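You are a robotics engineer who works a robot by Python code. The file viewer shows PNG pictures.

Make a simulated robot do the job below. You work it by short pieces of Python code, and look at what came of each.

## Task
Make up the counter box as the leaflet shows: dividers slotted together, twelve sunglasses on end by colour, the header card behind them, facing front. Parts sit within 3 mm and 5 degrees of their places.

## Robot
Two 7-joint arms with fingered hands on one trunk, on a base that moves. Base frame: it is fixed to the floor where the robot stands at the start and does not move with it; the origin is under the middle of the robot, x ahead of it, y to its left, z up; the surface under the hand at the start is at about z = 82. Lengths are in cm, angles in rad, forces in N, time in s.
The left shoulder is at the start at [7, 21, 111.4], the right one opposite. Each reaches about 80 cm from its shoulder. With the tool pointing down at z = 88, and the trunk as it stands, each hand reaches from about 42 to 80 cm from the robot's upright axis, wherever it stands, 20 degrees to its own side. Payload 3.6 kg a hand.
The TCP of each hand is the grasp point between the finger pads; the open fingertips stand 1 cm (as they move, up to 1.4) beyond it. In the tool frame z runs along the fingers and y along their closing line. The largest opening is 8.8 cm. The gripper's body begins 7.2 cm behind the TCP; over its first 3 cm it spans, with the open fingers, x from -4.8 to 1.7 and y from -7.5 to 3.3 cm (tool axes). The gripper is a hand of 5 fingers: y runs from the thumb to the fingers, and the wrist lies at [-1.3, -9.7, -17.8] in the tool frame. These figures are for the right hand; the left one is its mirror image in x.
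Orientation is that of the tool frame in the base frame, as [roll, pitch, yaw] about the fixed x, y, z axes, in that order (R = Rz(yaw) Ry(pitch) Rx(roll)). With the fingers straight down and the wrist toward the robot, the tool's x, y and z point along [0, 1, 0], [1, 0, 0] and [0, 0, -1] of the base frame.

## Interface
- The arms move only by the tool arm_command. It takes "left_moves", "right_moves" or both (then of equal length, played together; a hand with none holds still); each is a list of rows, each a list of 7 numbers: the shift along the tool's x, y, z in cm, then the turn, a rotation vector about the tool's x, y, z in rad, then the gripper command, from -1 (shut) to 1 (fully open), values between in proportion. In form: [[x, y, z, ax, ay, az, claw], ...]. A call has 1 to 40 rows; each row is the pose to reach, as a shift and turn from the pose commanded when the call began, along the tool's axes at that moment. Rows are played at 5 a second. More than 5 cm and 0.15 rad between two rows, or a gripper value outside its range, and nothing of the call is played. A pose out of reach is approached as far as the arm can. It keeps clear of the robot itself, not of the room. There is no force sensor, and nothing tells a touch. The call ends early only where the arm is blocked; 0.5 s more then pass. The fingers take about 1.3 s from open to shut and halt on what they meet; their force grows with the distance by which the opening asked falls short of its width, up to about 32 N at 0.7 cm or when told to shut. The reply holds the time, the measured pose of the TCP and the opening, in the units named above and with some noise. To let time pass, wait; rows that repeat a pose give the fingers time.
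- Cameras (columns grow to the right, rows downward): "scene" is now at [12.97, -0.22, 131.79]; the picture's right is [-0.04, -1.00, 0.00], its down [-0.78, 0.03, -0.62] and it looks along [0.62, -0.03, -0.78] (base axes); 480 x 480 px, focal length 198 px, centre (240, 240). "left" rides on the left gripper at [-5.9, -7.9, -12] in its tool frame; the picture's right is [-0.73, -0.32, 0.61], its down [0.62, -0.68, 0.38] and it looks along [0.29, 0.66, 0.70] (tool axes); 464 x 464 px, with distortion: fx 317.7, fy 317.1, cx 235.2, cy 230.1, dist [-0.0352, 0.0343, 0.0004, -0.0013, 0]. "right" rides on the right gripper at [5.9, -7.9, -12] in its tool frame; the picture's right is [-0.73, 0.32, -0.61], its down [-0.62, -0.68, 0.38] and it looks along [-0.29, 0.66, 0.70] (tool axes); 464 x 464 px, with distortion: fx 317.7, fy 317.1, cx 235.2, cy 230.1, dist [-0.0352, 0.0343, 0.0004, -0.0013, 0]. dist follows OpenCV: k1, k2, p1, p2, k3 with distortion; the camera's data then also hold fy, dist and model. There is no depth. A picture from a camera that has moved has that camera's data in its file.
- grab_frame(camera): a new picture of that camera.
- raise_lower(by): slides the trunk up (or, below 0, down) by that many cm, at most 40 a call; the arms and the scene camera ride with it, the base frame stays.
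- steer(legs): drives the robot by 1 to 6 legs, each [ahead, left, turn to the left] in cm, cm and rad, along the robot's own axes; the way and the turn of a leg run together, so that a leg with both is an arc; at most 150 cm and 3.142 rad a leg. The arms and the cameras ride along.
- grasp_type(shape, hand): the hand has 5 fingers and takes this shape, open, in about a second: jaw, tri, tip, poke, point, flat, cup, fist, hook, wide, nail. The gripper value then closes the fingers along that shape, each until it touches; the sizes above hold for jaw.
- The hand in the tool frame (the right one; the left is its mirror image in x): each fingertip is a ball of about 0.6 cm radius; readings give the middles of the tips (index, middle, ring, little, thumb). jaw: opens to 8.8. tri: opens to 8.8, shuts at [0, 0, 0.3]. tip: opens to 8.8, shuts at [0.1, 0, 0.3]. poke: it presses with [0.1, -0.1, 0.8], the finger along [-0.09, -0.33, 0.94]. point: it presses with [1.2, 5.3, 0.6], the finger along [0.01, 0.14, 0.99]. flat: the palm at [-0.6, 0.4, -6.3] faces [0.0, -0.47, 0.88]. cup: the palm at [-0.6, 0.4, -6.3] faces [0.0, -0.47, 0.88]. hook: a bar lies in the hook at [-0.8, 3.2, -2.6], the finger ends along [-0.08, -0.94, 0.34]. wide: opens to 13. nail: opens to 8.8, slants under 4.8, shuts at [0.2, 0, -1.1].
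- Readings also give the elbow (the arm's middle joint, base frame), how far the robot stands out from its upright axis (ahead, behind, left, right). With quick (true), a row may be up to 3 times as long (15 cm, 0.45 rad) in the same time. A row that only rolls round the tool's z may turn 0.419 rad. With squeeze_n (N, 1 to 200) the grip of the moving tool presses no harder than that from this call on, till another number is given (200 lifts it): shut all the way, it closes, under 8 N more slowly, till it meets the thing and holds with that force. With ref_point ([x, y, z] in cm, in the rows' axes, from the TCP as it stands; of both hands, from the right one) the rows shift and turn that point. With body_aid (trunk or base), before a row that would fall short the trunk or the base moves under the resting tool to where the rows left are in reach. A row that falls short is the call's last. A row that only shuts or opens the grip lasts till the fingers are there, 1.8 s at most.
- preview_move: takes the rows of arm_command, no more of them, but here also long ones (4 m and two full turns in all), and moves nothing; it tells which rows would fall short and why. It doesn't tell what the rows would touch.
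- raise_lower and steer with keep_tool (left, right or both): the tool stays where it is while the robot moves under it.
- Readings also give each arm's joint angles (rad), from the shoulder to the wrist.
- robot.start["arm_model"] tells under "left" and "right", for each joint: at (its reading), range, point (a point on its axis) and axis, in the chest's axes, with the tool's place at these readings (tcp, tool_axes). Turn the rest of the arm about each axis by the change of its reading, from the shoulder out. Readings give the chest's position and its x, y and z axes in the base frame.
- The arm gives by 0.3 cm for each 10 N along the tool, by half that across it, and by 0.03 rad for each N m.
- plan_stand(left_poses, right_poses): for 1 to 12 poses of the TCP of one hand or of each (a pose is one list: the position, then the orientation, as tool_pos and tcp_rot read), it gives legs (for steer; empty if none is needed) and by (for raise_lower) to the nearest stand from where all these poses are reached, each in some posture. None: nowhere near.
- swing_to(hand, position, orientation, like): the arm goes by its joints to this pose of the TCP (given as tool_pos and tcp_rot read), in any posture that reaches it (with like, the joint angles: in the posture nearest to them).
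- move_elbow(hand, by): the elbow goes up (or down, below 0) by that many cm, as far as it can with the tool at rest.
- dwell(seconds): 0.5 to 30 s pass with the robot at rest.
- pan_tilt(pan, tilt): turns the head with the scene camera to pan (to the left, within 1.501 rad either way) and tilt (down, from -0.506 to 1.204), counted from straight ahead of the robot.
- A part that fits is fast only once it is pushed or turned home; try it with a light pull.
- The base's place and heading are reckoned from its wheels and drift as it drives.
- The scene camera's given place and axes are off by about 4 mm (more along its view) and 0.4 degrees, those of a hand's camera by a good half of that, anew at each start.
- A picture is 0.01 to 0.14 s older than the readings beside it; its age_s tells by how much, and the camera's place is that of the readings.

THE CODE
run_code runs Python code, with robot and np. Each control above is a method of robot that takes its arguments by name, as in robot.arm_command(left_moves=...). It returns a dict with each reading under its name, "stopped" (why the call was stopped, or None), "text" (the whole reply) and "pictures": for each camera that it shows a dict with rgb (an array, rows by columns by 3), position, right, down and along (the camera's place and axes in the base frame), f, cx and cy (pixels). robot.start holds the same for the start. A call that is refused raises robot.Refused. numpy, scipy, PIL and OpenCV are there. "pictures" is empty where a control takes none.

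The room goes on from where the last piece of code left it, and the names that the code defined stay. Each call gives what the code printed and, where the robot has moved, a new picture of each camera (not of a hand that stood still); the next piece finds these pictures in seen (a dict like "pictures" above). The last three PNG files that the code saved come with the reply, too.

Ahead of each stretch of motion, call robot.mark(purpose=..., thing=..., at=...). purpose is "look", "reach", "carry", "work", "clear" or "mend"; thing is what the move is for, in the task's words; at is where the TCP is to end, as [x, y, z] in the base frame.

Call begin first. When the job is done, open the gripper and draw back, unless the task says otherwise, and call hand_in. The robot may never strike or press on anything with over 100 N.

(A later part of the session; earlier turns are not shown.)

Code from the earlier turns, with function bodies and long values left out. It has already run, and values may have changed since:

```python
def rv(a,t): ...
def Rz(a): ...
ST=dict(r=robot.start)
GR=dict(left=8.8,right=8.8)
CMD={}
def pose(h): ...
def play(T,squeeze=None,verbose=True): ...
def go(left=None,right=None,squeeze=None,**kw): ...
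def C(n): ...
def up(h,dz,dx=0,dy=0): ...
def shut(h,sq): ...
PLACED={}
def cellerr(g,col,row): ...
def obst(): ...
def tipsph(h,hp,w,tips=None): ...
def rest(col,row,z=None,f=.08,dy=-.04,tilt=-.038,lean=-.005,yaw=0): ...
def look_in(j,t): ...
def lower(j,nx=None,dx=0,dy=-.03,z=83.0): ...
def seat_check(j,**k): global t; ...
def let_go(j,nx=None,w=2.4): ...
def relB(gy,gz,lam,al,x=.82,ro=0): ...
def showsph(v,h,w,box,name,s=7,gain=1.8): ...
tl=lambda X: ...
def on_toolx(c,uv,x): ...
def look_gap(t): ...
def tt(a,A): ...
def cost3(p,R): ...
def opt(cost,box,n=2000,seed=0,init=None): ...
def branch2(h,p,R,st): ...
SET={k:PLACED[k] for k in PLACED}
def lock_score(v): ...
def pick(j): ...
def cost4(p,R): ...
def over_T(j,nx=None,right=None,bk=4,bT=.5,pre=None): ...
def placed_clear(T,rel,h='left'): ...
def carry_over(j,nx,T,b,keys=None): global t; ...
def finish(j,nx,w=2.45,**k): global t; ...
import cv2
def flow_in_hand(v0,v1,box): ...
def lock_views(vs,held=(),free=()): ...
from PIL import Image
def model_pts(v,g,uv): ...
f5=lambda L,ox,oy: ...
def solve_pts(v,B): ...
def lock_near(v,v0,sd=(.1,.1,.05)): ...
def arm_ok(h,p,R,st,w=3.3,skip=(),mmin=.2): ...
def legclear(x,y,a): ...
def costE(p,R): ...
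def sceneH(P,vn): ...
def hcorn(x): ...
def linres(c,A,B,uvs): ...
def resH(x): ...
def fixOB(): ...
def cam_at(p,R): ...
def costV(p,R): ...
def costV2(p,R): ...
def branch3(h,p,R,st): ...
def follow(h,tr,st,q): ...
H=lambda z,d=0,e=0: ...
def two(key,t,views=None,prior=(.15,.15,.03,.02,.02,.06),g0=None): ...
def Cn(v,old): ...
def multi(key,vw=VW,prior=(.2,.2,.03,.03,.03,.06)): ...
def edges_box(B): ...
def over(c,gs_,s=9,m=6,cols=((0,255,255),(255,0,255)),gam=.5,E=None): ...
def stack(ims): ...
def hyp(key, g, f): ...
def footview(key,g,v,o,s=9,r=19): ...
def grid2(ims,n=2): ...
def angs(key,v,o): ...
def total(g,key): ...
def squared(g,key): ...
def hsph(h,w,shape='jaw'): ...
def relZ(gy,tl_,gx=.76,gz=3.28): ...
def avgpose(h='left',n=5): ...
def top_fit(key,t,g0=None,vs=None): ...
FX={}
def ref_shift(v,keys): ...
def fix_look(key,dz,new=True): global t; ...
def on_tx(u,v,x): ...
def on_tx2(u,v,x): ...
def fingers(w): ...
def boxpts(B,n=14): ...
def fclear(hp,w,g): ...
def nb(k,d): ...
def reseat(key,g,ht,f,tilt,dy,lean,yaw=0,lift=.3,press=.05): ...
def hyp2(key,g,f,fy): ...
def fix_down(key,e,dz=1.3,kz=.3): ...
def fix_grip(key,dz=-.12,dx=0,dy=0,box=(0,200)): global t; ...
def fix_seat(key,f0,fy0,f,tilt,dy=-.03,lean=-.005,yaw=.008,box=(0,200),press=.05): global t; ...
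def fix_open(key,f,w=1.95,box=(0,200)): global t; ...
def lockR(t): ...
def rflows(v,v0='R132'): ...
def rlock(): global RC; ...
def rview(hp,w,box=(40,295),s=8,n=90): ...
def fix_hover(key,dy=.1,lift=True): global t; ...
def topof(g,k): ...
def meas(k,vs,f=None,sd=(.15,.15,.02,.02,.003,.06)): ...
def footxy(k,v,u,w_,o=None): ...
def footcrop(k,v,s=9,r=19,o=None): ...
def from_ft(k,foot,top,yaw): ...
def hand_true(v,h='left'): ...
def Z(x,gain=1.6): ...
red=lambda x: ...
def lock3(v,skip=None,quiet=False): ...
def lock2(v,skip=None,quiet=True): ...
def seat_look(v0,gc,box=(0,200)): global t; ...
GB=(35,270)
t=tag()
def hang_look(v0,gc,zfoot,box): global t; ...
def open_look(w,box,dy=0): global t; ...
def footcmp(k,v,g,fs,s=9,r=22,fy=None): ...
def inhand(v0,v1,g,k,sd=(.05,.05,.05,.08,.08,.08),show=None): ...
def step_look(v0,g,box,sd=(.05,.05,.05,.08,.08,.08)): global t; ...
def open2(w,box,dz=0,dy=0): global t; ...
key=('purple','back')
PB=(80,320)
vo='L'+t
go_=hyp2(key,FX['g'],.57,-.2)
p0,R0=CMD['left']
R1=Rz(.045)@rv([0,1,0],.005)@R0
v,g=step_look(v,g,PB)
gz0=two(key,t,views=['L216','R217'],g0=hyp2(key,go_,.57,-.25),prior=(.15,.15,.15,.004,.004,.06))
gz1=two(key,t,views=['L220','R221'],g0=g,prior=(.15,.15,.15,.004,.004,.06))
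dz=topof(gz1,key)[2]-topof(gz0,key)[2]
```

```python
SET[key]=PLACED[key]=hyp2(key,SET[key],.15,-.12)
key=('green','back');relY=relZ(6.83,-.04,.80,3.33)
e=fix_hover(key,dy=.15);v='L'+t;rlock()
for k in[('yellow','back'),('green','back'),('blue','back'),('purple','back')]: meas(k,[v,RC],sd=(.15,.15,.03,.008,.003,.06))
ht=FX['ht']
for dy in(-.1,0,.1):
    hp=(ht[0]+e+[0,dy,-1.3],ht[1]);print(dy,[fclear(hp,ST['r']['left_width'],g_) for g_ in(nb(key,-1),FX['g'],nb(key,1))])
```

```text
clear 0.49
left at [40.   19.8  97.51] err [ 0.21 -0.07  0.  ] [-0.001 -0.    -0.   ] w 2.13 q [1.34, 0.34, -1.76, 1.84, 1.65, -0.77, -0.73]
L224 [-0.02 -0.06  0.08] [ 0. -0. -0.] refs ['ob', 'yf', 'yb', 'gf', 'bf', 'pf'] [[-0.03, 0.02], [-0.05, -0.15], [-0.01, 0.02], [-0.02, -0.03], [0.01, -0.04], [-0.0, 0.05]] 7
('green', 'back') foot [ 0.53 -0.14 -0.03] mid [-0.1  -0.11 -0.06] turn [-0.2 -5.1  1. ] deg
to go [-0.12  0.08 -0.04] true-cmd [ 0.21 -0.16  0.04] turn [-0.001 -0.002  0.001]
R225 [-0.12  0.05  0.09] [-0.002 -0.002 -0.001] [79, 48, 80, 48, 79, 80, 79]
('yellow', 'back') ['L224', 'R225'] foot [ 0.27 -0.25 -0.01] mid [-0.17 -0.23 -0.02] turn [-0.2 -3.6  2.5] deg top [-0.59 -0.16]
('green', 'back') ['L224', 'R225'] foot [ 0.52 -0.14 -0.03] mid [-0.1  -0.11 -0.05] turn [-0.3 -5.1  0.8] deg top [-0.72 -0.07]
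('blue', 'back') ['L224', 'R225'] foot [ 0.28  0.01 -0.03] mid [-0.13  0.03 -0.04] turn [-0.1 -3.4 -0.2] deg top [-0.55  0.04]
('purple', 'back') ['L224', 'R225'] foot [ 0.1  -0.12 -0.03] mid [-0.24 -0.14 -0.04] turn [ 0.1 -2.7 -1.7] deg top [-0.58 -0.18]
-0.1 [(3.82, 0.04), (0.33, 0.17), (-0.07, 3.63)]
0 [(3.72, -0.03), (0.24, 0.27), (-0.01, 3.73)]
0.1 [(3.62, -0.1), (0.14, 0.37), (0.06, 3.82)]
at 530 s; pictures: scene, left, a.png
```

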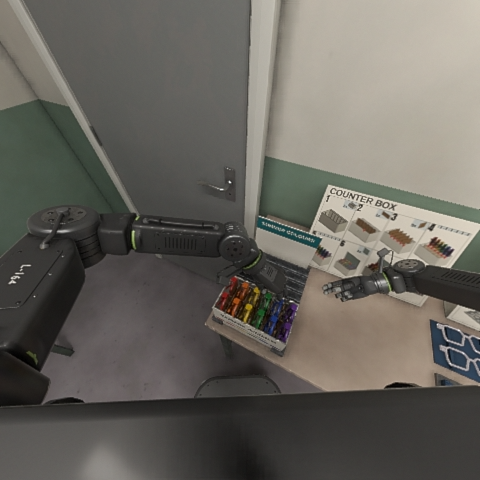

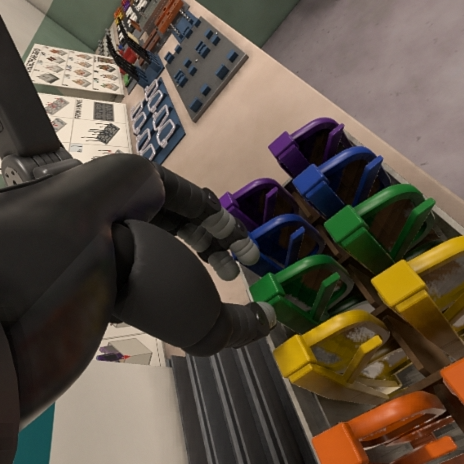

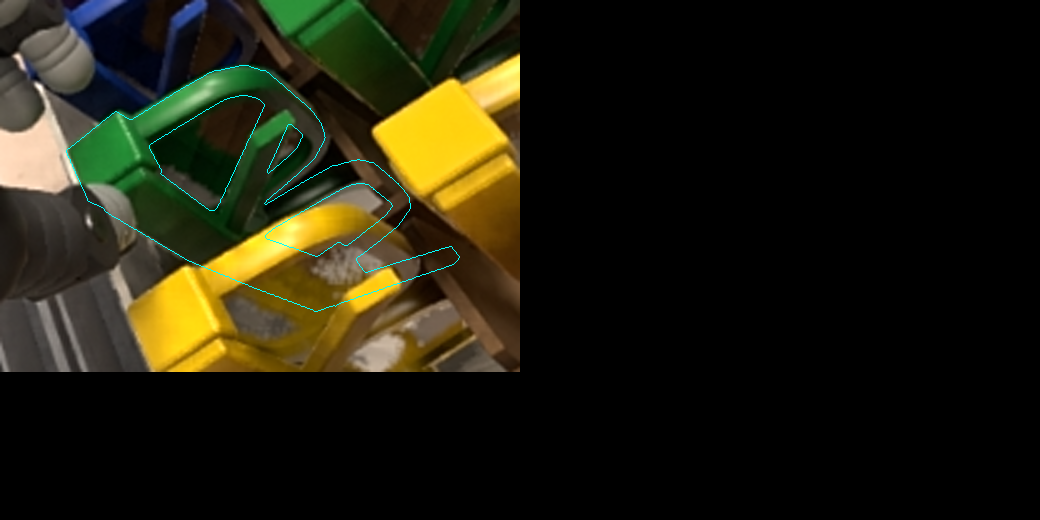

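```python
e=fix_down(key,np.array([-.11,.07,0.]),1.24,kz=0)
Image.fromarray(rview(pose('left'),2.,GB)).save('b.png')
for k in[('yellow','back'),('blue','back')]: meas(k,['L'+t,RC],sd=(.15,.15,.03,.008,.003,.06))
```

```text
left at [39.8  19.78 96.3 ] err [ 0.1  -0.13  0.03] [ 0.001  0.002 -0.001] w 2.13 q [1.31, 0.34, -1.77, 1.83, 1.64, -0.76, -0.75]
L226 [ 0.06 -0.    0.07] [ 0.     0.001 -0.   ] refs ['yf', 'yb', 'gf', 'bf', 'pf'] [[-0.01, -0.09], [0.0, 0.04], [-0.11, -0.02], [0.01, -0.01], [0.01, 0.06]] 4
('green', 'back') foot [ 0.56 -0.13 -0.03] mid [-0.07 -0.1  -0.06] turn [-0.2 -5.1 -0.1] deg
to go [ 0.02 -0.07 -0.18] true-cmd [ 0.18 -0.07  0.12] turn [-0.002 -0.002  0.001]
[0.87 7.01 3.33] [(3.66, 0.02), (0.18, 0.37), (0.17, 3.82)] [[-0.79, 1.58, 0.26], [0.78, 1.61, 0.28], [2.13, -0.53, -4.65], [3.0, -0.54, -5.19], [-0.04, -1.71, 0.14]]
R227 [-0.11  0.06  0.09] [-0.002 -0.001 -0.001] [49, 73, 74, 73, 73, 74, 73]
('yellow', 'back') ['L226', 'R227'] foot [ 0.29 -0.2  -0.01] mid [-0.15 -0.19 -0.03] turn [-0.1 -3.6  1.3] deg top [-0.58 -0.15]
('blue', 'back') ['L226', 'R227'] foot [ 0.3  -0.01 -0.03] mid [-0.12  0.01 -0.04] turn [-0.1 -3.4 -1.1] deg top [-0.55  0.01]
at 531 s; pictures: scene, left, a.png, b.png
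```

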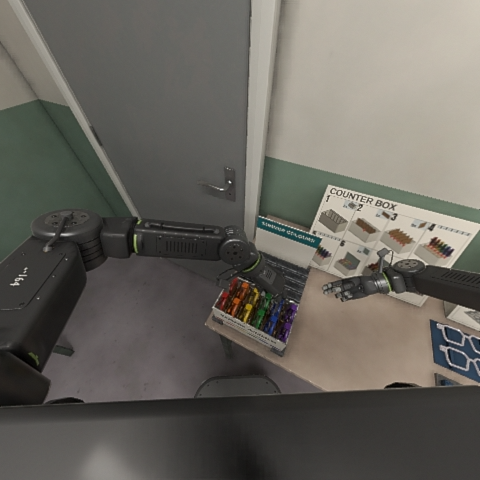

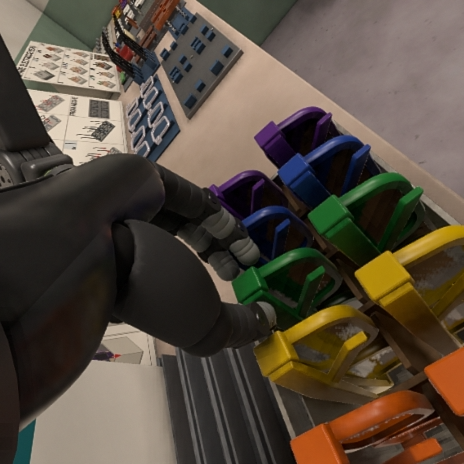

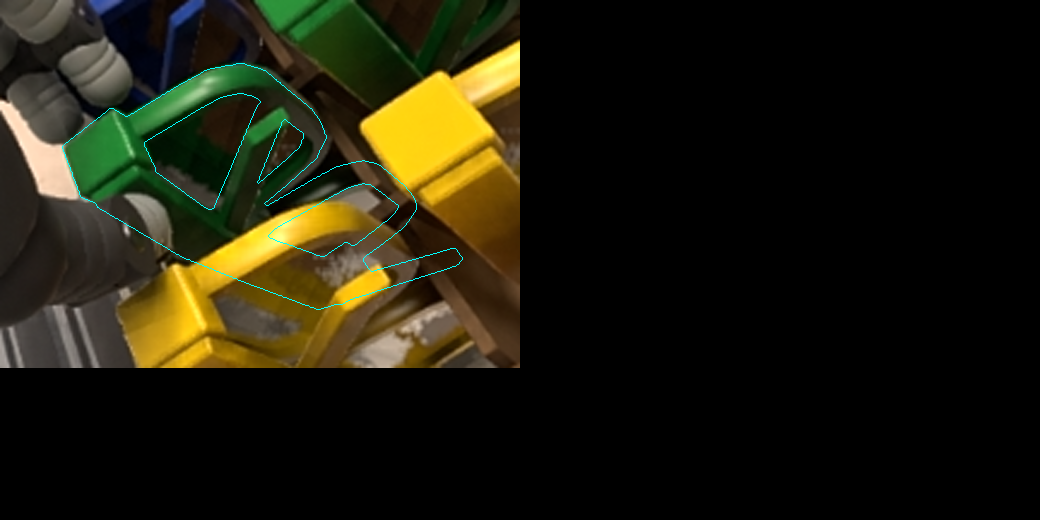

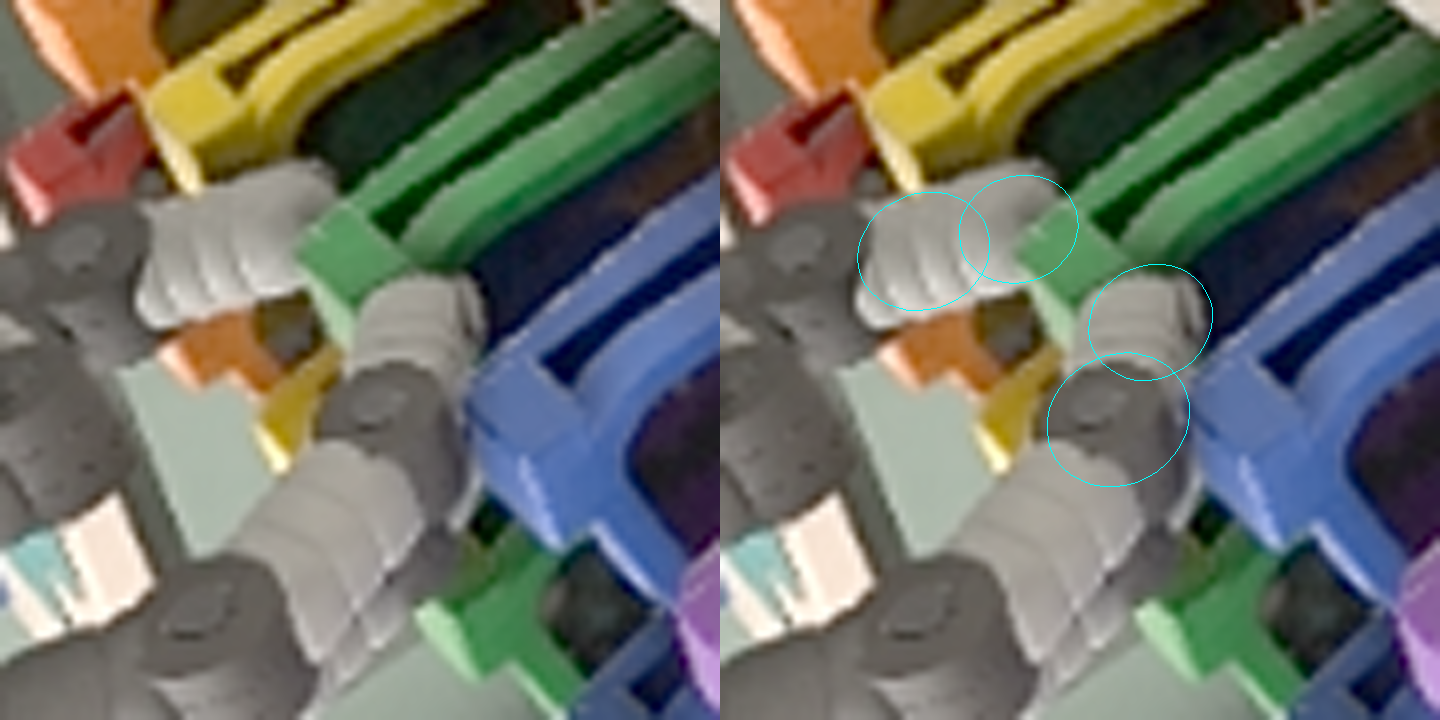

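```python
vo='L'+t;go_=hyp2(key,FX['g'],.58,-.17);print(cellerr(go_,*key),topof(go_,key))
p1=up('left',-.13,0,-.04);play({'left':[(p1,CMD['left'][1],GR['left']),(p1,CMD['left'][1],0)]},squeeze=5)
v,g=step_look(vo,go_,GB,(.15,.15,.15,.08,.08,.08))
if abs(topof(g,key)[1]+.1)<.2:
    p0,R0=CMD['left'];R1=Rz(.02)@rv([0,1,0],.086)@R0;dy=float(-.03-topof(g,key)[1])
    go(left=[dict(p=p0+[.08,dy*.3,.44],R=R0,v=2),dict(p=p0+[.23,dy,.44],R=R1,v=1.5,om=.14)],win=.2)
    vg,gg_,Rg=v,g,RC;v,g=step_look(v,g,GB)
```

```text
foot [ 0.58 -0.17 -0.03] mid [-0.05 -0.12 -0.06] turn [-0.4 -5.2 -0.1] deg [-0.69 -0.08  0.02]
left at [39.82 19.77 96.3 ] err [ 0.12 -0.1   0.16] [-0.003 -0.001 -0.003] w 1.33 q [1.31, 0.34, -1.77, 1.83, 1.64, -0.75, -0.75]
L228 [ 0.07 -0.02  0.05] [ 0.  0. -0.] refs ['yf', 'yb', 'gf', 'bf', 'pf'] [[-0.01, -0.09], [0.01, 0.05], [-0.1, -0.02], [0.01, -0.02], [-0.01, 0.05]] 6
L226 L228 n 83 of 90 lowest -1.1 shift [ 0.04  0.01 -0.02] turn [-0.11  0.66  1.83] sd [0.09 0.16 0.25] med 0.17
diff foot [ 0.48 -0.29 -0.09] mid [-0.08 -0.22 -0.11] turn [-0.7 -4.6  1.8] deg [-0.62 -0.1  -0.04] 5.0
R229 [-0.12  0.02  0.08] [-0.002 -0.003 -0.   ] [44, 72, 72, 43, 72, 71, 72]
fit  foot [ 0.47 -0.2  -0.08] mid [-0.09 -0.16 -0.1 ] turn [-0.4 -4.6  2.4] deg [-0.64 -0.07 -0.03] hand [39.9  19.81 96.36] [0.86 7.04 3.29] [[-0.73, 1.21, 0.27], [0.68, 1.13, 0.26]]
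left at [40.06 19.83 96.46] err [ 0.13 -0.11 -0.12] [-0.002 -0.002  0.002] w 1.29 q [1.31, 0.31, -1.75, 1.78, 1.72, -0.81, -0.75]
L230 [ 0.    0.09 -0.05] [ 0.    -0.001  0.001] refs ['yf', 'yb', 'gf', 'bf', 'pf'] [[-0.01, -0.11], [0.01, 0.02], [-0.01, 0.0], [0.03, -0.03], [-0.01, 0.04]] 17
L228 L230 n 62 of 91 lowest -1.0 shift [0.   0.06 0.08] turn [-0.71 -3.54 -0.81] sd [0.11 0.24 0.32] med 0.13
diff foot [ 0.26 -0.35  0.17] mid [-0.15 -0.21  0.16] turn [-1.2 -3.4  2.4] deg [-0.54 -0.03  0.22] 4.3
R231 [-0.11  0.03  0.08] [-0.002 -0.002 -0.   ] [45, 48, 59, 45, 71, 74, 46]
fit  foot [ 0.27 -0.27  0.17] mid [-0.14 -0.17  0.16] turn [-0.9 -3.4  2.6] deg [-0.53 -0.01  0.22] hand [40.01 19.81 96.54] [0.79 6.96 3.3 ] [[-0.74, 1.0, 0.27], [0.86, 1.09, 0.31]]
at 534 s; pictures: scene, left, b.png, a.png
```

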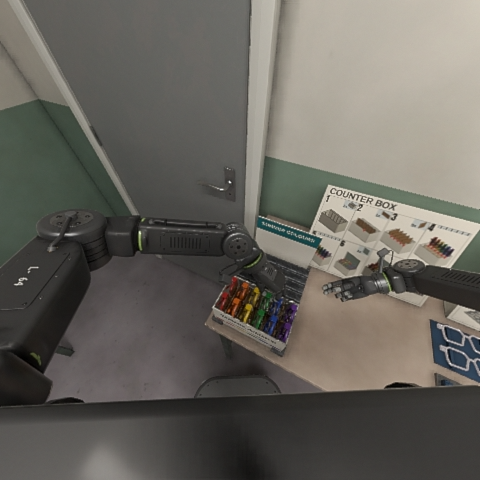

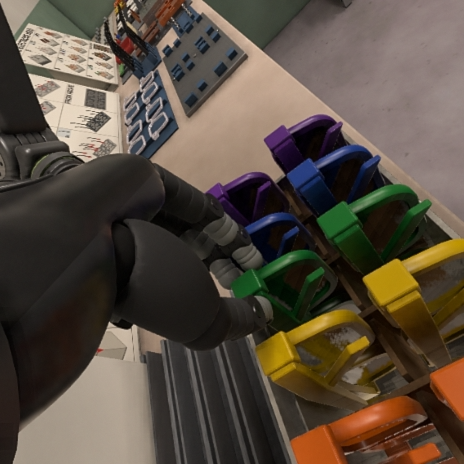

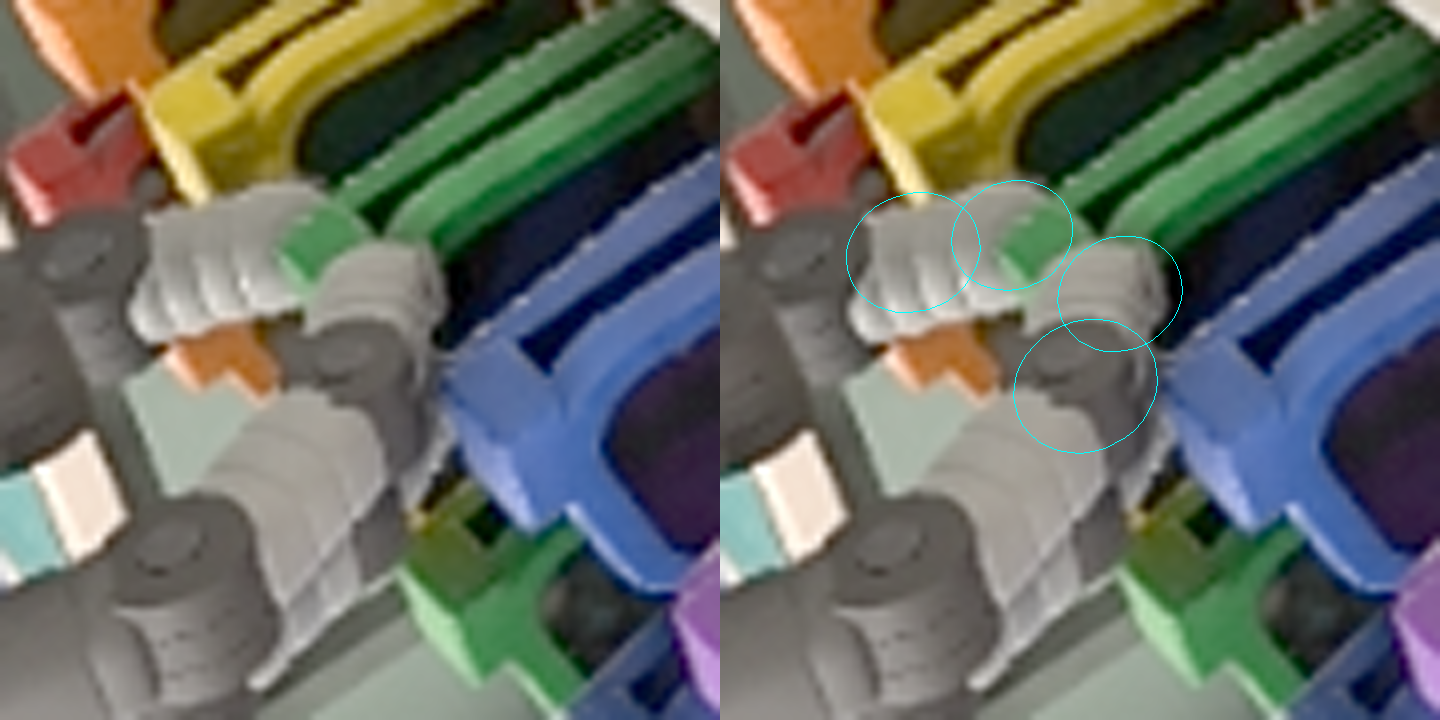

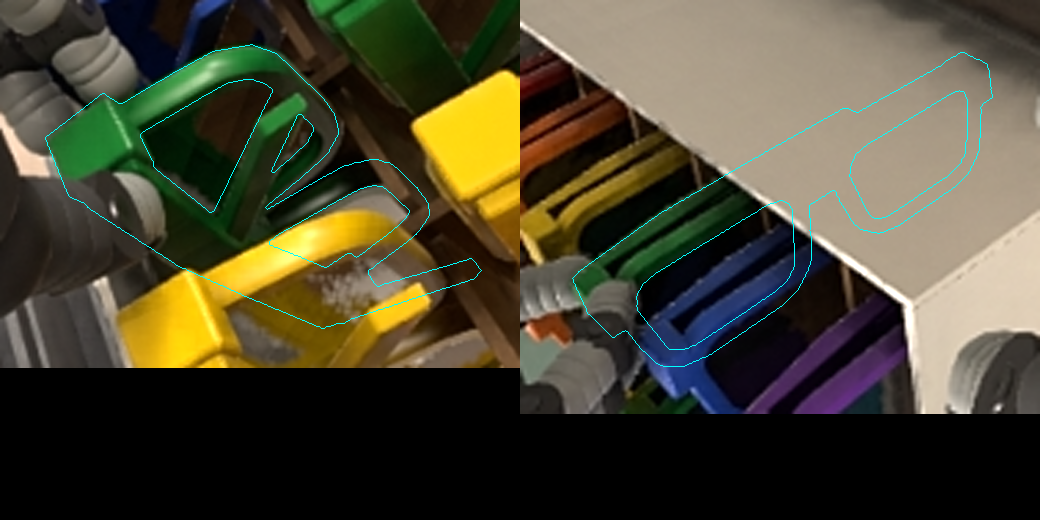

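```python
kb=('blue','back')
for vs in(['L226','R227'],['L228','R229'],['L230','R231']): gbl=meas(kb,vs,sd=(.25,.25,.15,.02,.02,.06));print(topof(gbl,kb))
ims=[]
for r in('R227','R229','R231'):
    x=C(r)['rgb'][280:360,50:140].astype(float);ims.append(cv2.resize(np.clip((x/255)**.55*330,0,255).astype(np.uint8),None,fx=7,fy=7,interpolation=cv2.INTER_CUBIC))
Image.fromarray(np.hstack(ims)).save('a.png')
ims=[]
for r in('L226','L228','L230'):
    x=C(r)['rgb'][190:280,195:325].astype(float);ims.append(cv2.resize(np.clip((x/255)**.55*330,0,255).astype(np.uint8),None,fx=5,fy=5,interpolation=cv2.INTER_CUBIC))
Image.fromarray(np.hstack(ims)).save('b.png')
print(fclear(FX['ht'],1.2,SET[kb]),fclear(FX['ht'],1.2,gbl))
```

```text
('blue', 'back') ['L226', 'R227'] foot [0.35 0.04 0.06] mid [-0.1   0.07  0.05] turn [-0.2 -3.8 -2.1] deg top [-0.58  0.05]
[-0.58  0.05  0.1 ]
('blue', 'back') ['L228', 'R229'] foot [0.28 0.26 0.09] mid [-0.13  0.41  0.08] turn [-1.1 -3.4 -2.7] deg top [-0.56  0.5 ]
[-0.56  0.5   0.14]
('blue', 'back') ['L230', 'R231'] foot [0.21 0.24 0.09] mid [-0.17  0.37  0.08] turn [-1.  -3.1 -2.4] deg top [-0.57  0.45]
[-0.57  0.45  0.14]
(0.49, 3.36) (0.12, 2.92)
at 534 s; pictures: a.png, b.png
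```

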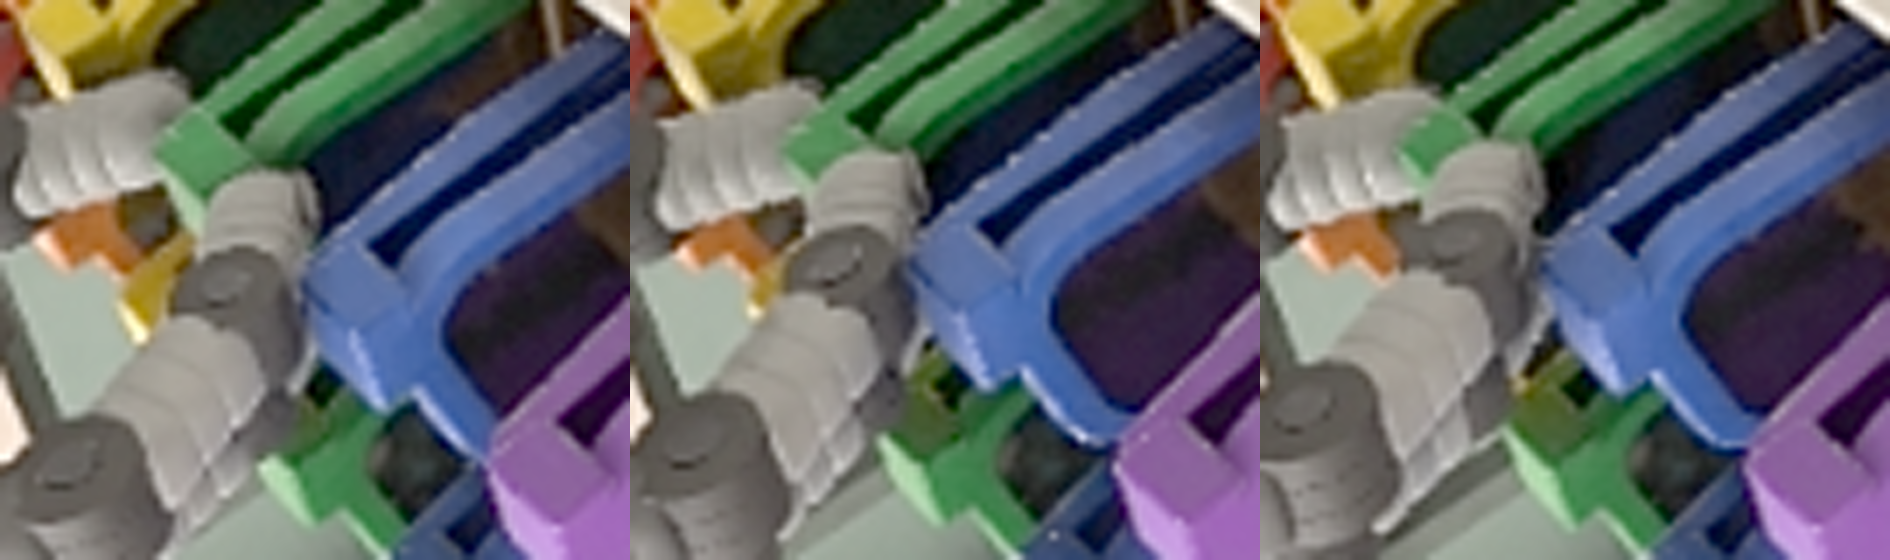

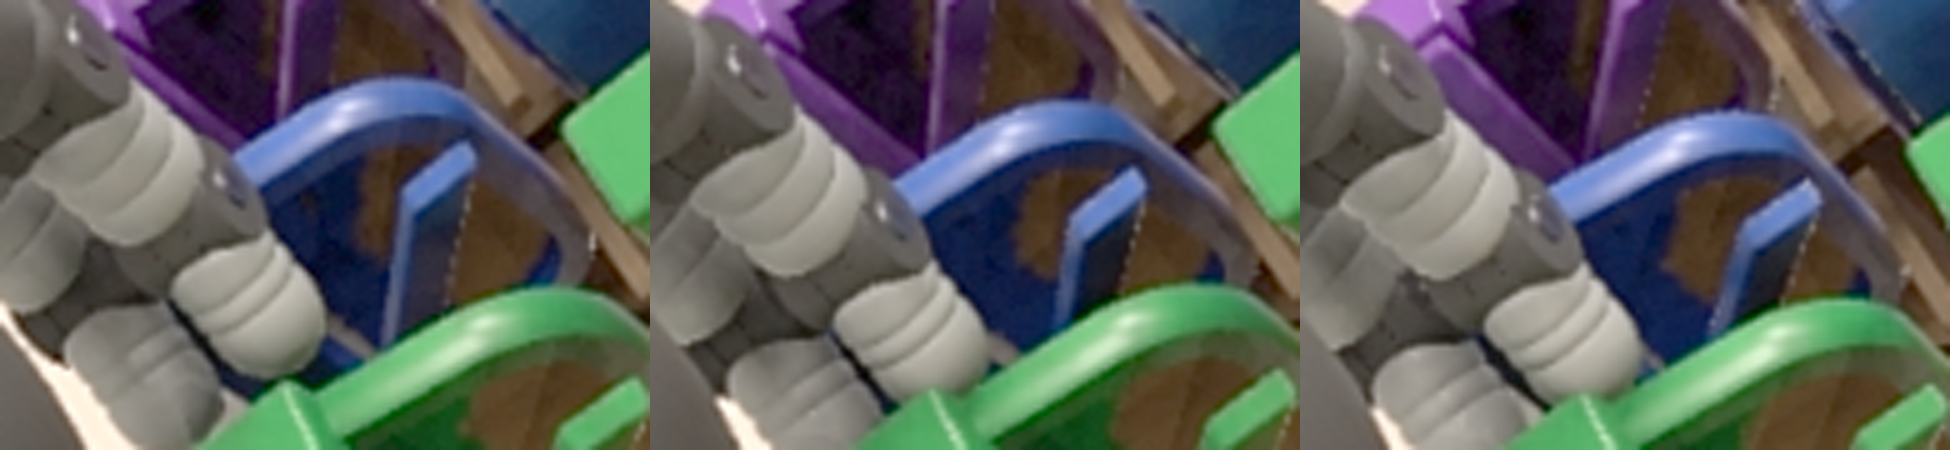

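```python
p0,R0=CMD['left'];R1=Rz(-.03)@rv([0,1,0],.014)@R0
go(left=[dict(p=p0+[.02,.22,.03],R=R1,v=1,om=.1),dict(p=p0+[.02,.22,-.42],R=R1,v=1)],win=.2)
v,g=step_look(v,g,GB)
gz0=two(key,t,views=[vg,Rg],g0=gg_,prior=(.15,.15,.15,.004,.004,.06));gz1=two(key,t,views=[v,RC],g0=g,prior=(.15,.15,.15,.004,.004,.06));print(topof(gz0,key),topof(gz1,key))
gbl=meas(kb,[v,RC],sd=(.25,.25,.15,.02,.02,.06));meas(('yellow','back'),[v,RC],sd=(.15,.15,.03,.008,.003,.06));
```

```text
left at [40.07 20.   96.2 ] err [ 0.12 -0.16  0.04] [ 0.004 -0.001 -0.   ] w 1.32 q [1.3, 0.3, -1.74, 1.74, 1.76, -0.85, -0.81]
L232 [0.05 0.15 0.01] [ 0.001 -0.002  0.001] refs ['ob', 'yf', 'yb', 'gf', 'bf', 'pf'] [[-0.01, 0.05], [-0.02, -0.11], [-0.01, -0.03], [-0.03, -0.01], [0.06, -0.02], [0.02, 0.05]] 15
L230 L232 n 65 of 88 lowest 1.0 shift [ 0.03 -0.    0.01] turn [-0.85  0.92  0.42] sd [0.11 0.23 0.27] med 0.1
diff foot [-0.06 -0.35 -0.01] mid [-0.27 -0.11 -0.02] turn [-2.  -1.7  0.9] deg [-0.46  0.15  0.03] 2.7
R233 [-0.1   0.05  0.08] [-0.002 -0.002 -0.001] [47, 47, 47, 46, 47, 81, 80]
fit  foot [-0.06 -0.32 -0.  ] mid [-0.26 -0.07 -0.01] turn [-2.  -1.7  2. ] deg [-0.46  0.21  0.03] hand [40.06 19.99 96.33] [0.79 6.95 3.27] [[-0.74, 1.0, 0.27], [0.86, 1.09, 0.31]]
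('green', 'back') foot [ 0.4  -0.17  0.04] mid [-0.16 -0.09  0.02] turn [-0.7 -4.6  1.3] deg total 4.9
('green', 'back') foot [-0.13 -0.24  0.11] mid [-0.33 -0.    0.11] turn [-2.  -1.7  0.7] deg total 2.7
[-0.72  0.01  0.09] [-0.53  0.25  0.15]
('blue', 'back') ['L232', 'R233'] foot [0.2  0.25 0.1 ] mid [-0.18  0.34  0.08] turn [-0.7 -3.2 -2.5] deg top [-0.59  0.39]
('yellow', 'back') ['L232', 'R233'] foot [ 0.3  -0.18 -0.02] mid [-0.15 -0.21 -0.04] turn [ 0.2 -3.6  1.1] deg top [-0.58 -0.21]
at 535 s; pictures: scene, b.png, a.png
```

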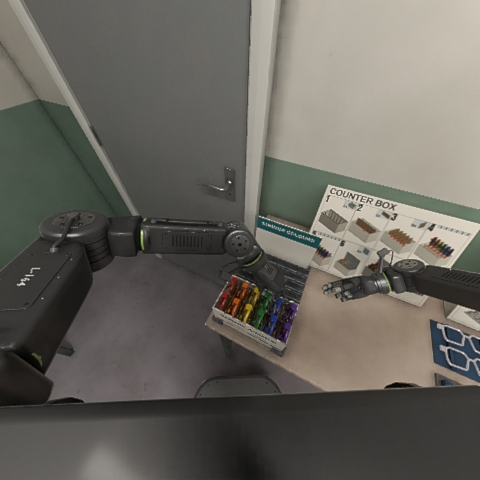

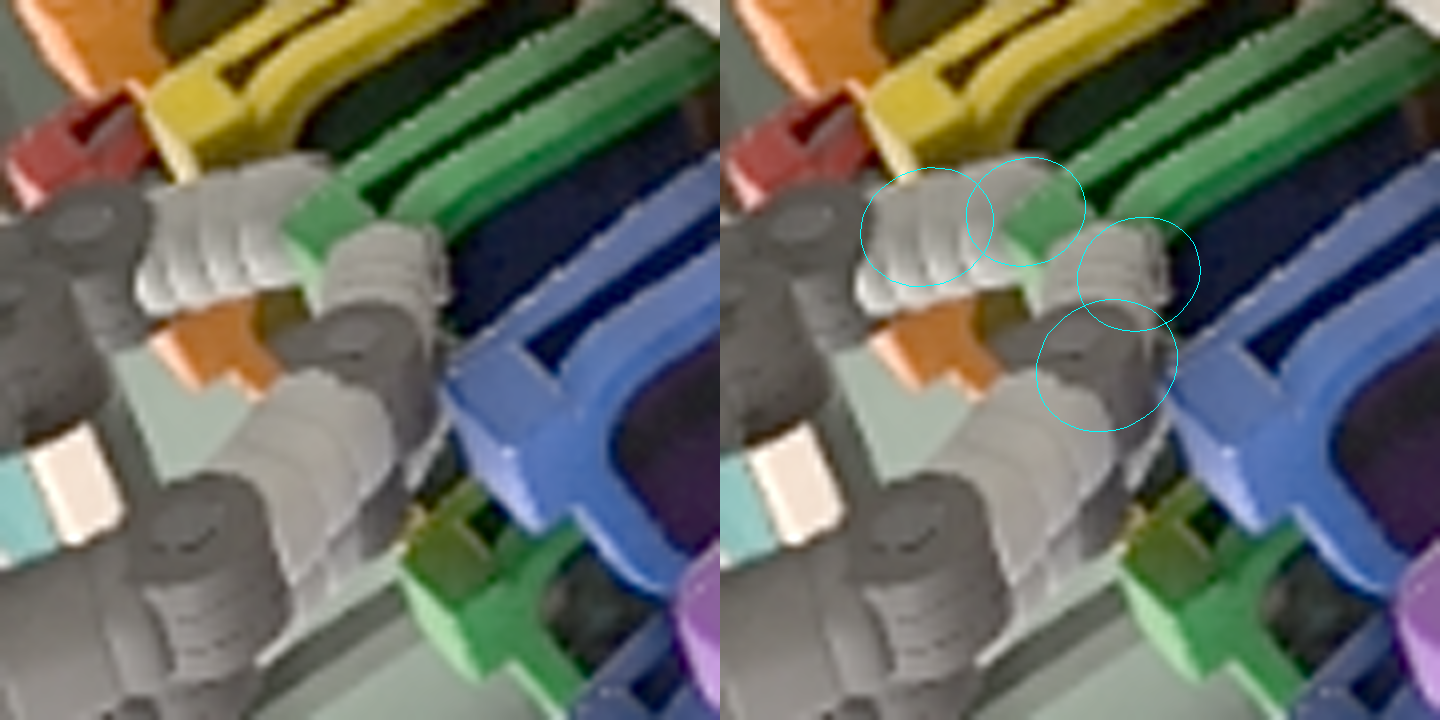

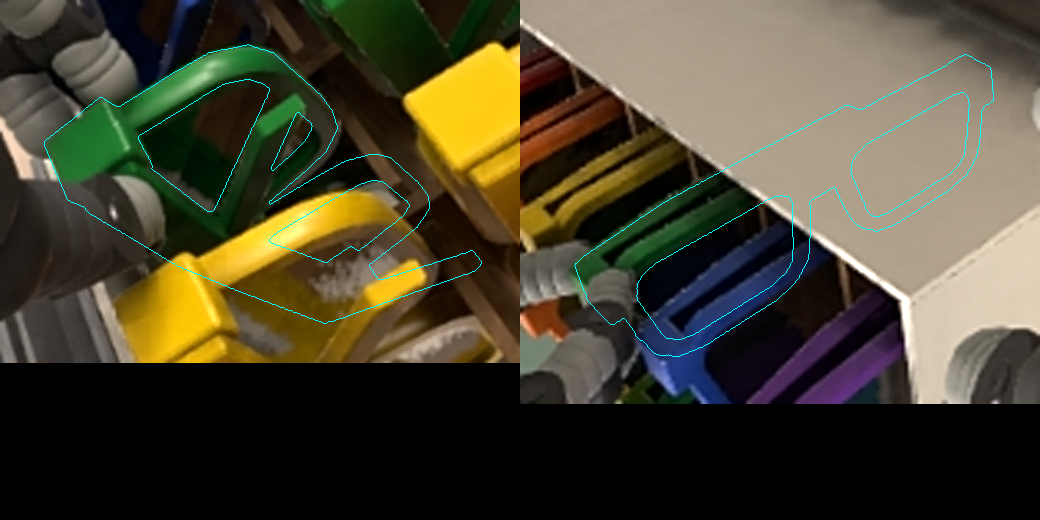

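```python
p0,R0=CMD['left']
go(left=[dict(p=p0+[0,-.4,0],R=R0,v=1)],win=.2)
v,g=step_look(v,g,GB)
gbl=meas(kb,[v,RC],sd=(.25,.25,.15,.02,.02,.06));
```

```text
left at [40.07 19.77 96.21] err [0.12 0.01 0.05] [ 0.004  0.001 -0.   ] w 1.34 q [1.3, 0.3, -1.74, 1.74, 1.75, -0.85, -0.81]
L234 [0.01 0.06 0.03] [ 0.001 -0.002  0.001] refs ['yf', 'yb', 'gf', 'bf', 'pf'] [[-0.01, -0.09], [0.01, 0.02], [-0.01, 0.02], [0.03, -0.03], [-0.01, 0.04]] 19
L232 L234 n 65 of 80 lowest 1.0 shift [ 0.   -0.02  0.04] turn [ 0.86  0.   -0.27] sd [0.12 0.21 0.28] med 0.1
diff foot [-0.04 -0.36  0.  ] mid [-0.24 -0.22 -0.  ] turn [-1.2 -1.6  0.5] deg [-0.43 -0.07  0.04] 2.1
R235 [-0.08 -0.04  0.01] [ 0.    -0.002  0.001] [46, 44, 44, 46, 45, 45, 45]
fit  foot [-0.04 -0.26  0.01] mid [-0.24 -0.15  0.01] turn [-0.9 -1.7  1.5] deg [-0.43 -0.01  0.04] hand [40.09 19.79 96.3 ] [0.81 6.91 3.27] [[-0.74, 1.0, 0.27], [0.86, 1.09, 0.31]]
('blue', 'back') ['L234', 'R235'] foot [0.25 0.06 0.  ] mid [-0.15  0.06 -0.01] turn [-0.  -3.3 -0.8] deg top [-0.57  0.06]
at 536 s; pictures: scene, b.png, a.png
```

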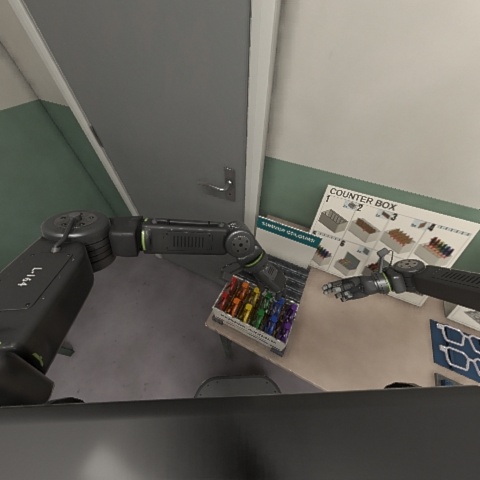

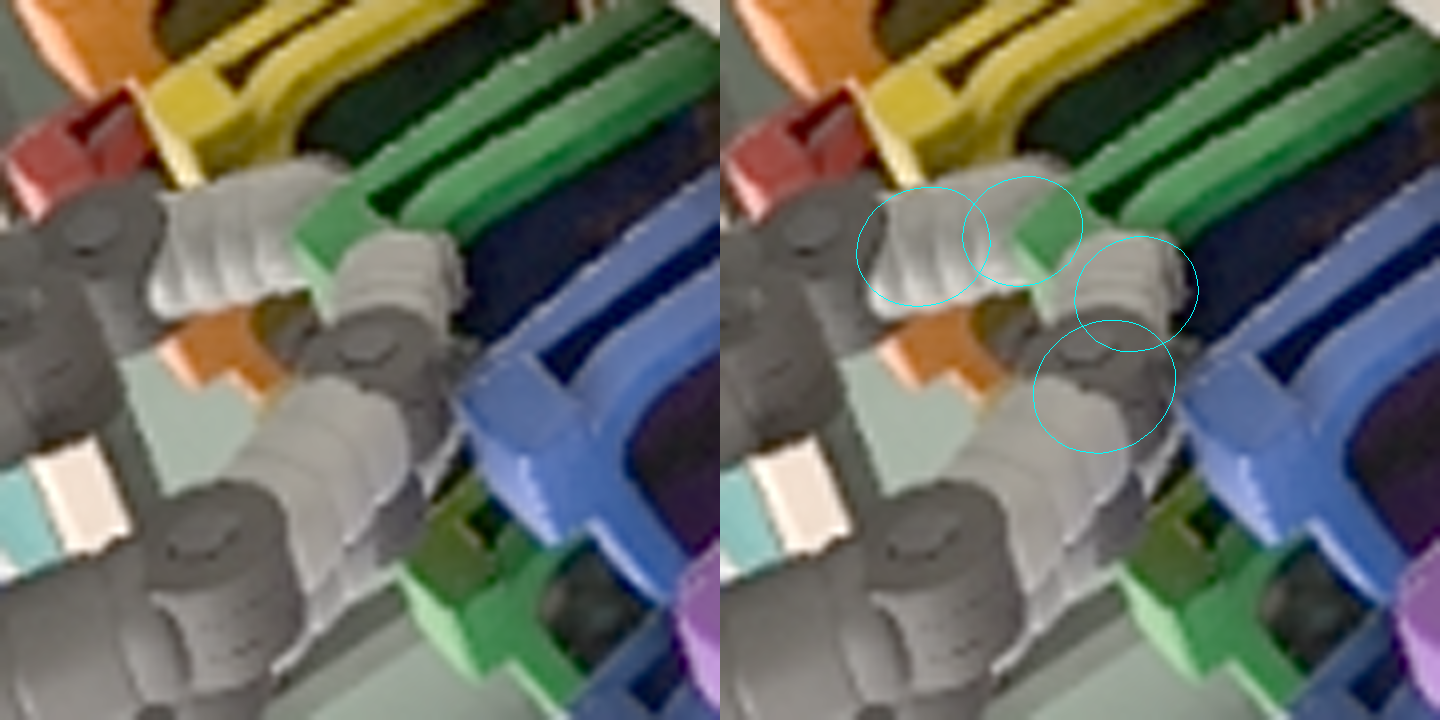

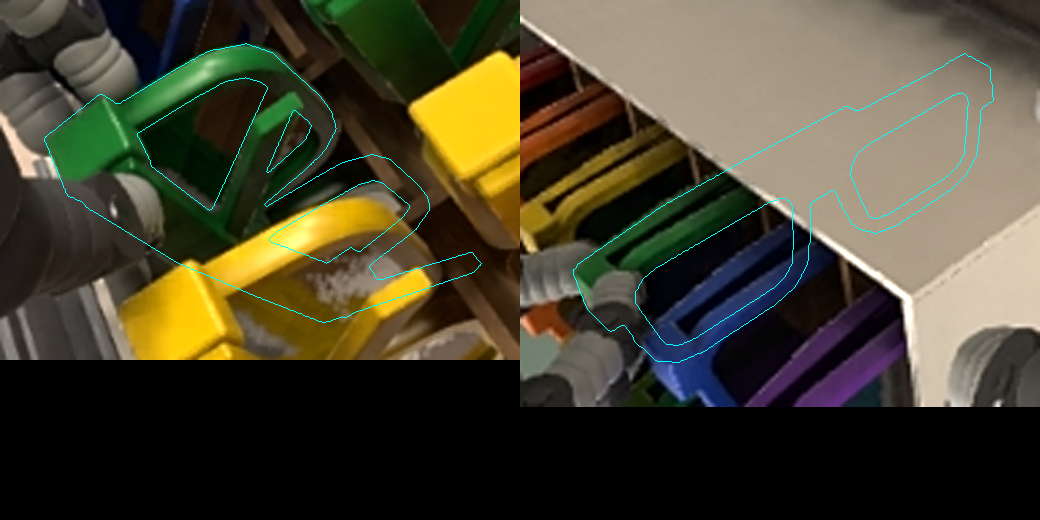

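```python
p0,R0=CMD['left'];R1=Rz(-.01)@rv([1,0,0],.02)@R0
go(left=[dict(p=p0+[0,0,.5],R=R0,v=2),dict(p=p0+[0,.25,.5],R=R1,v=1,om=.08)],win=.2)
vf,gf_,Rf=v,g,RC;v,g=step_look(v,g,GB)
gbl=meas(kb,[v,RC],sd=(.25,.25,.15,.02,.02,.06));
```

```text
left at [40.03 19.83 96.48] err [ 0.08 -0.18 -0.18] [0.003 0.001 0.001] w 1.29 q [1.33, 0.29, -1.76, 1.74, 1.77, -0.85, -0.8]
L236 [0.1  0.   0.04] [ 0.001 -0.001  0.001] refs ['ob', 'yf', 'yb', 'gf', 'bf', 'pf'] [[-0.04, 0.06], [-0.02, -0.12], [-0.01, 0.01], [-0.01, -0.01], [0.08, -0.05], [0.0, 0.02]] 20
L234 L236 n 64 of 87 lowest -1.0 shift [-0.02  0.02 -0.06] turn [-1.28  0.06  0.02] sd [0.1  0.23 0.29] med 0.14
diff foot [-0.1  -0.23  0.23] mid [-0.28 -0.06  0.22] turn [-1.3 -1.4  0.3] deg [-0.45  0.1   0.26] 2.0
R237 [-0.12  0.02  0.1 ] [-0.001 -0.001  0.002] [45, 45, 45, 45, 45, 57, 45]
fit  foot [-0.08 -0.15  0.23] mid [-0.26 -0.01  0.23] turn [-1.1 -1.5  0.7] deg [-0.44  0.14  0.26] hand [40.09 19.94 96.59] [0.79 6.97 3.29] [[-0.74, 1.0, 0.27], [0.86, 1.09, 0.31]]
('blue', 'back') ['L236', 'R237'] foot [0.27 0.08 0.1 ] mid [-0.14  0.14  0.09] turn [-0.4 -3.4 -3.3] deg top [-0.58  0.13]
at 538 s; pictures: scene, b.png, a.png
```

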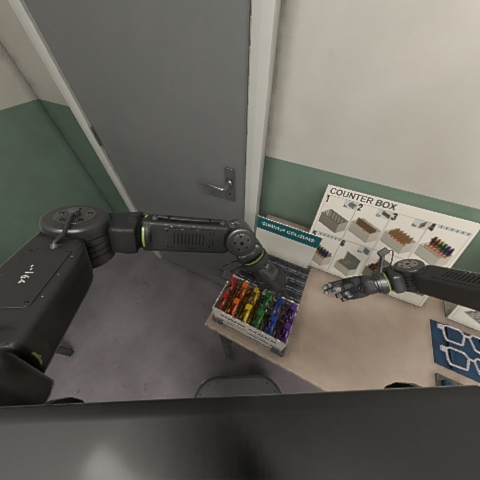

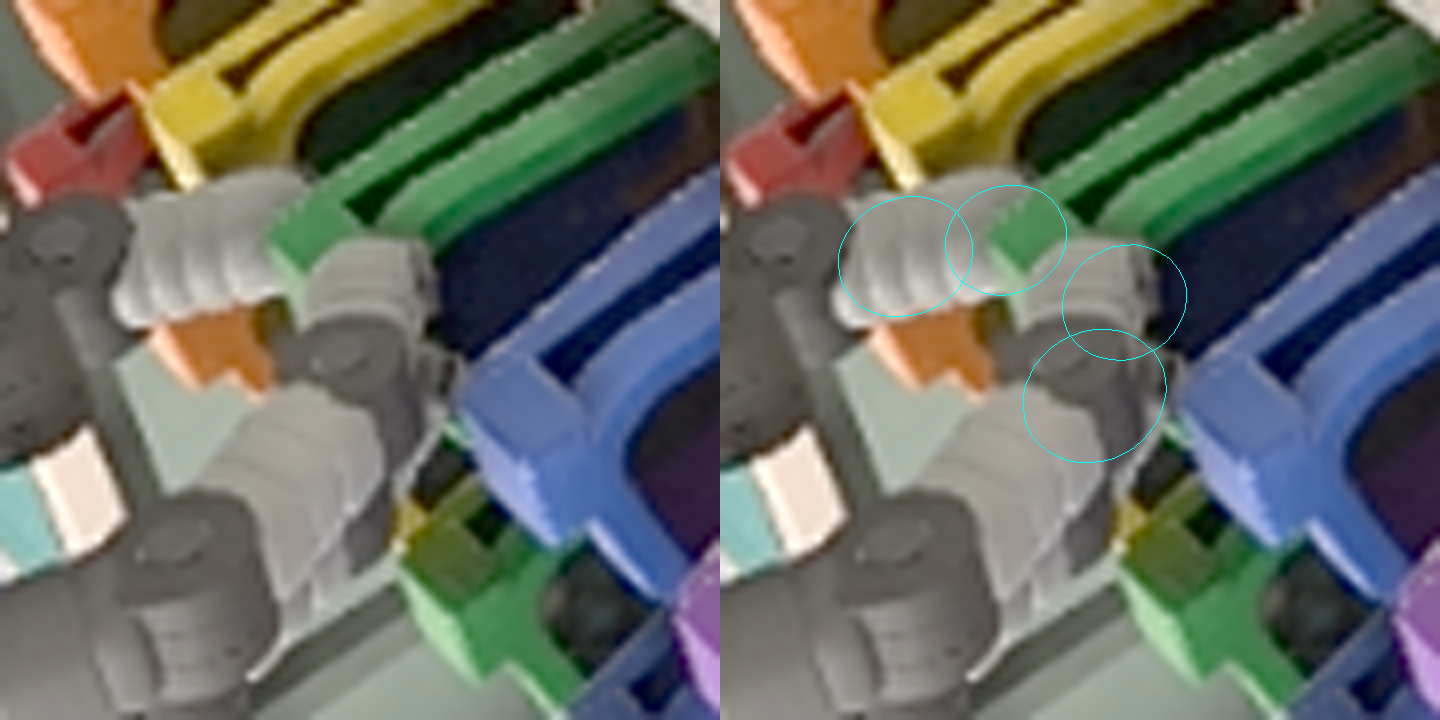

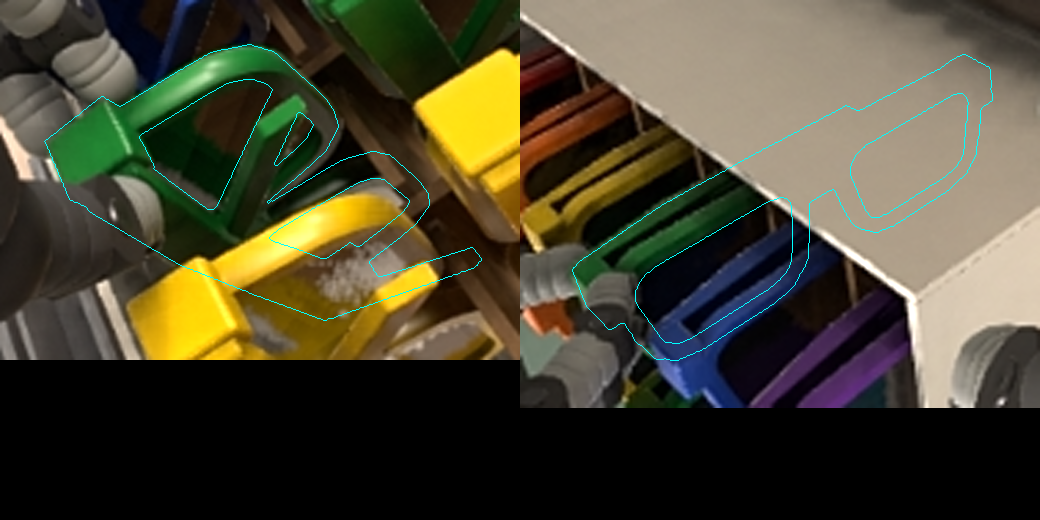

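```python
p0,R0=CMD['left'];R1=rv([1,0,0],.008)@rv([0,1,0],-.006)@R0
go(left=[dict(p=p0+[.04,.16,0],R=R1,v=1,om=.08),dict(p=p0+[.04,.16,-.58],R=R1,v=1)],win=.2)
v,g=step_look(v,g,GB)
gbl=meas(kb,[v,RC],sd=(.25,.25,.03,.01,.005,.06));meas(('yellow','back'),[v,RC],sd=(.15,.15,.03,.008,.003,.06));
```

```text
left at [40.14 20.05 96.23] err [ 0.15 -0.12  0.15] [-0.002  0.     0.001] w 1.35 q [1.33, 0.29, -1.76, 1.74, 1.76, -0.84, -0.8]
L238 [-0.01 -0.    0.14] [ 0.    -0.001  0.001] refs ['ob', 'yf', 'yb', 'gf', 'bf', 'pf'] [[0.0, 0.03], [-0.02, -0.13], [-0.02, -0.02], [-0.03, -0.0], [0.04, -0.0], [-0.01, 0.09]] 23
L236 L238 n 77 of 92 lowest -1.1 shift [ 0.01 -0.01  0.04] turn [0.15 0.35 0.04] sd [0.09 0.19 0.25] med 0.09
diff foot [-0.06 -0.06 -0.04] mid [-0.24  0.05 -0.04] turn [-0.9 -1.5  0.3] deg [-0.41  0.16 -0.01] 1.7
R239 [-0.11  0.04  0.08] [-0.001 -0.002 -0.001] [44, 45, 75, 44, 43, 77, 79]
fit  foot [-0.09 -0.02 -0.02] mid [-0.26  0.08 -0.03] turn [-0.9 -1.5  0.4] deg [-0.44  0.19  0.  ] hand [40.12 20.01 96.29] [0.8  6.94 3.28] [[-0.74, 1.0, 0.27], [0.86, 1.09, 0.31]]
('blue', 'back') ['L238', 'R239'] foot [ 0.3   0.06 -0.03] mid [-0.11  0.09 -0.04] turn [-0.2 -3.4 -2.7] deg top [-0.55  0.06]
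('yellow', 'back') ['L238', 'R239'] foot [ 0.28 -0.17 -0.02] mid [-0.16 -0.2  -0.03] turn [ 0.2 -3.6  1.4] deg top [-0.59 -0.2 ]
at 539 s; pictures: scene, b.png, a.png
```

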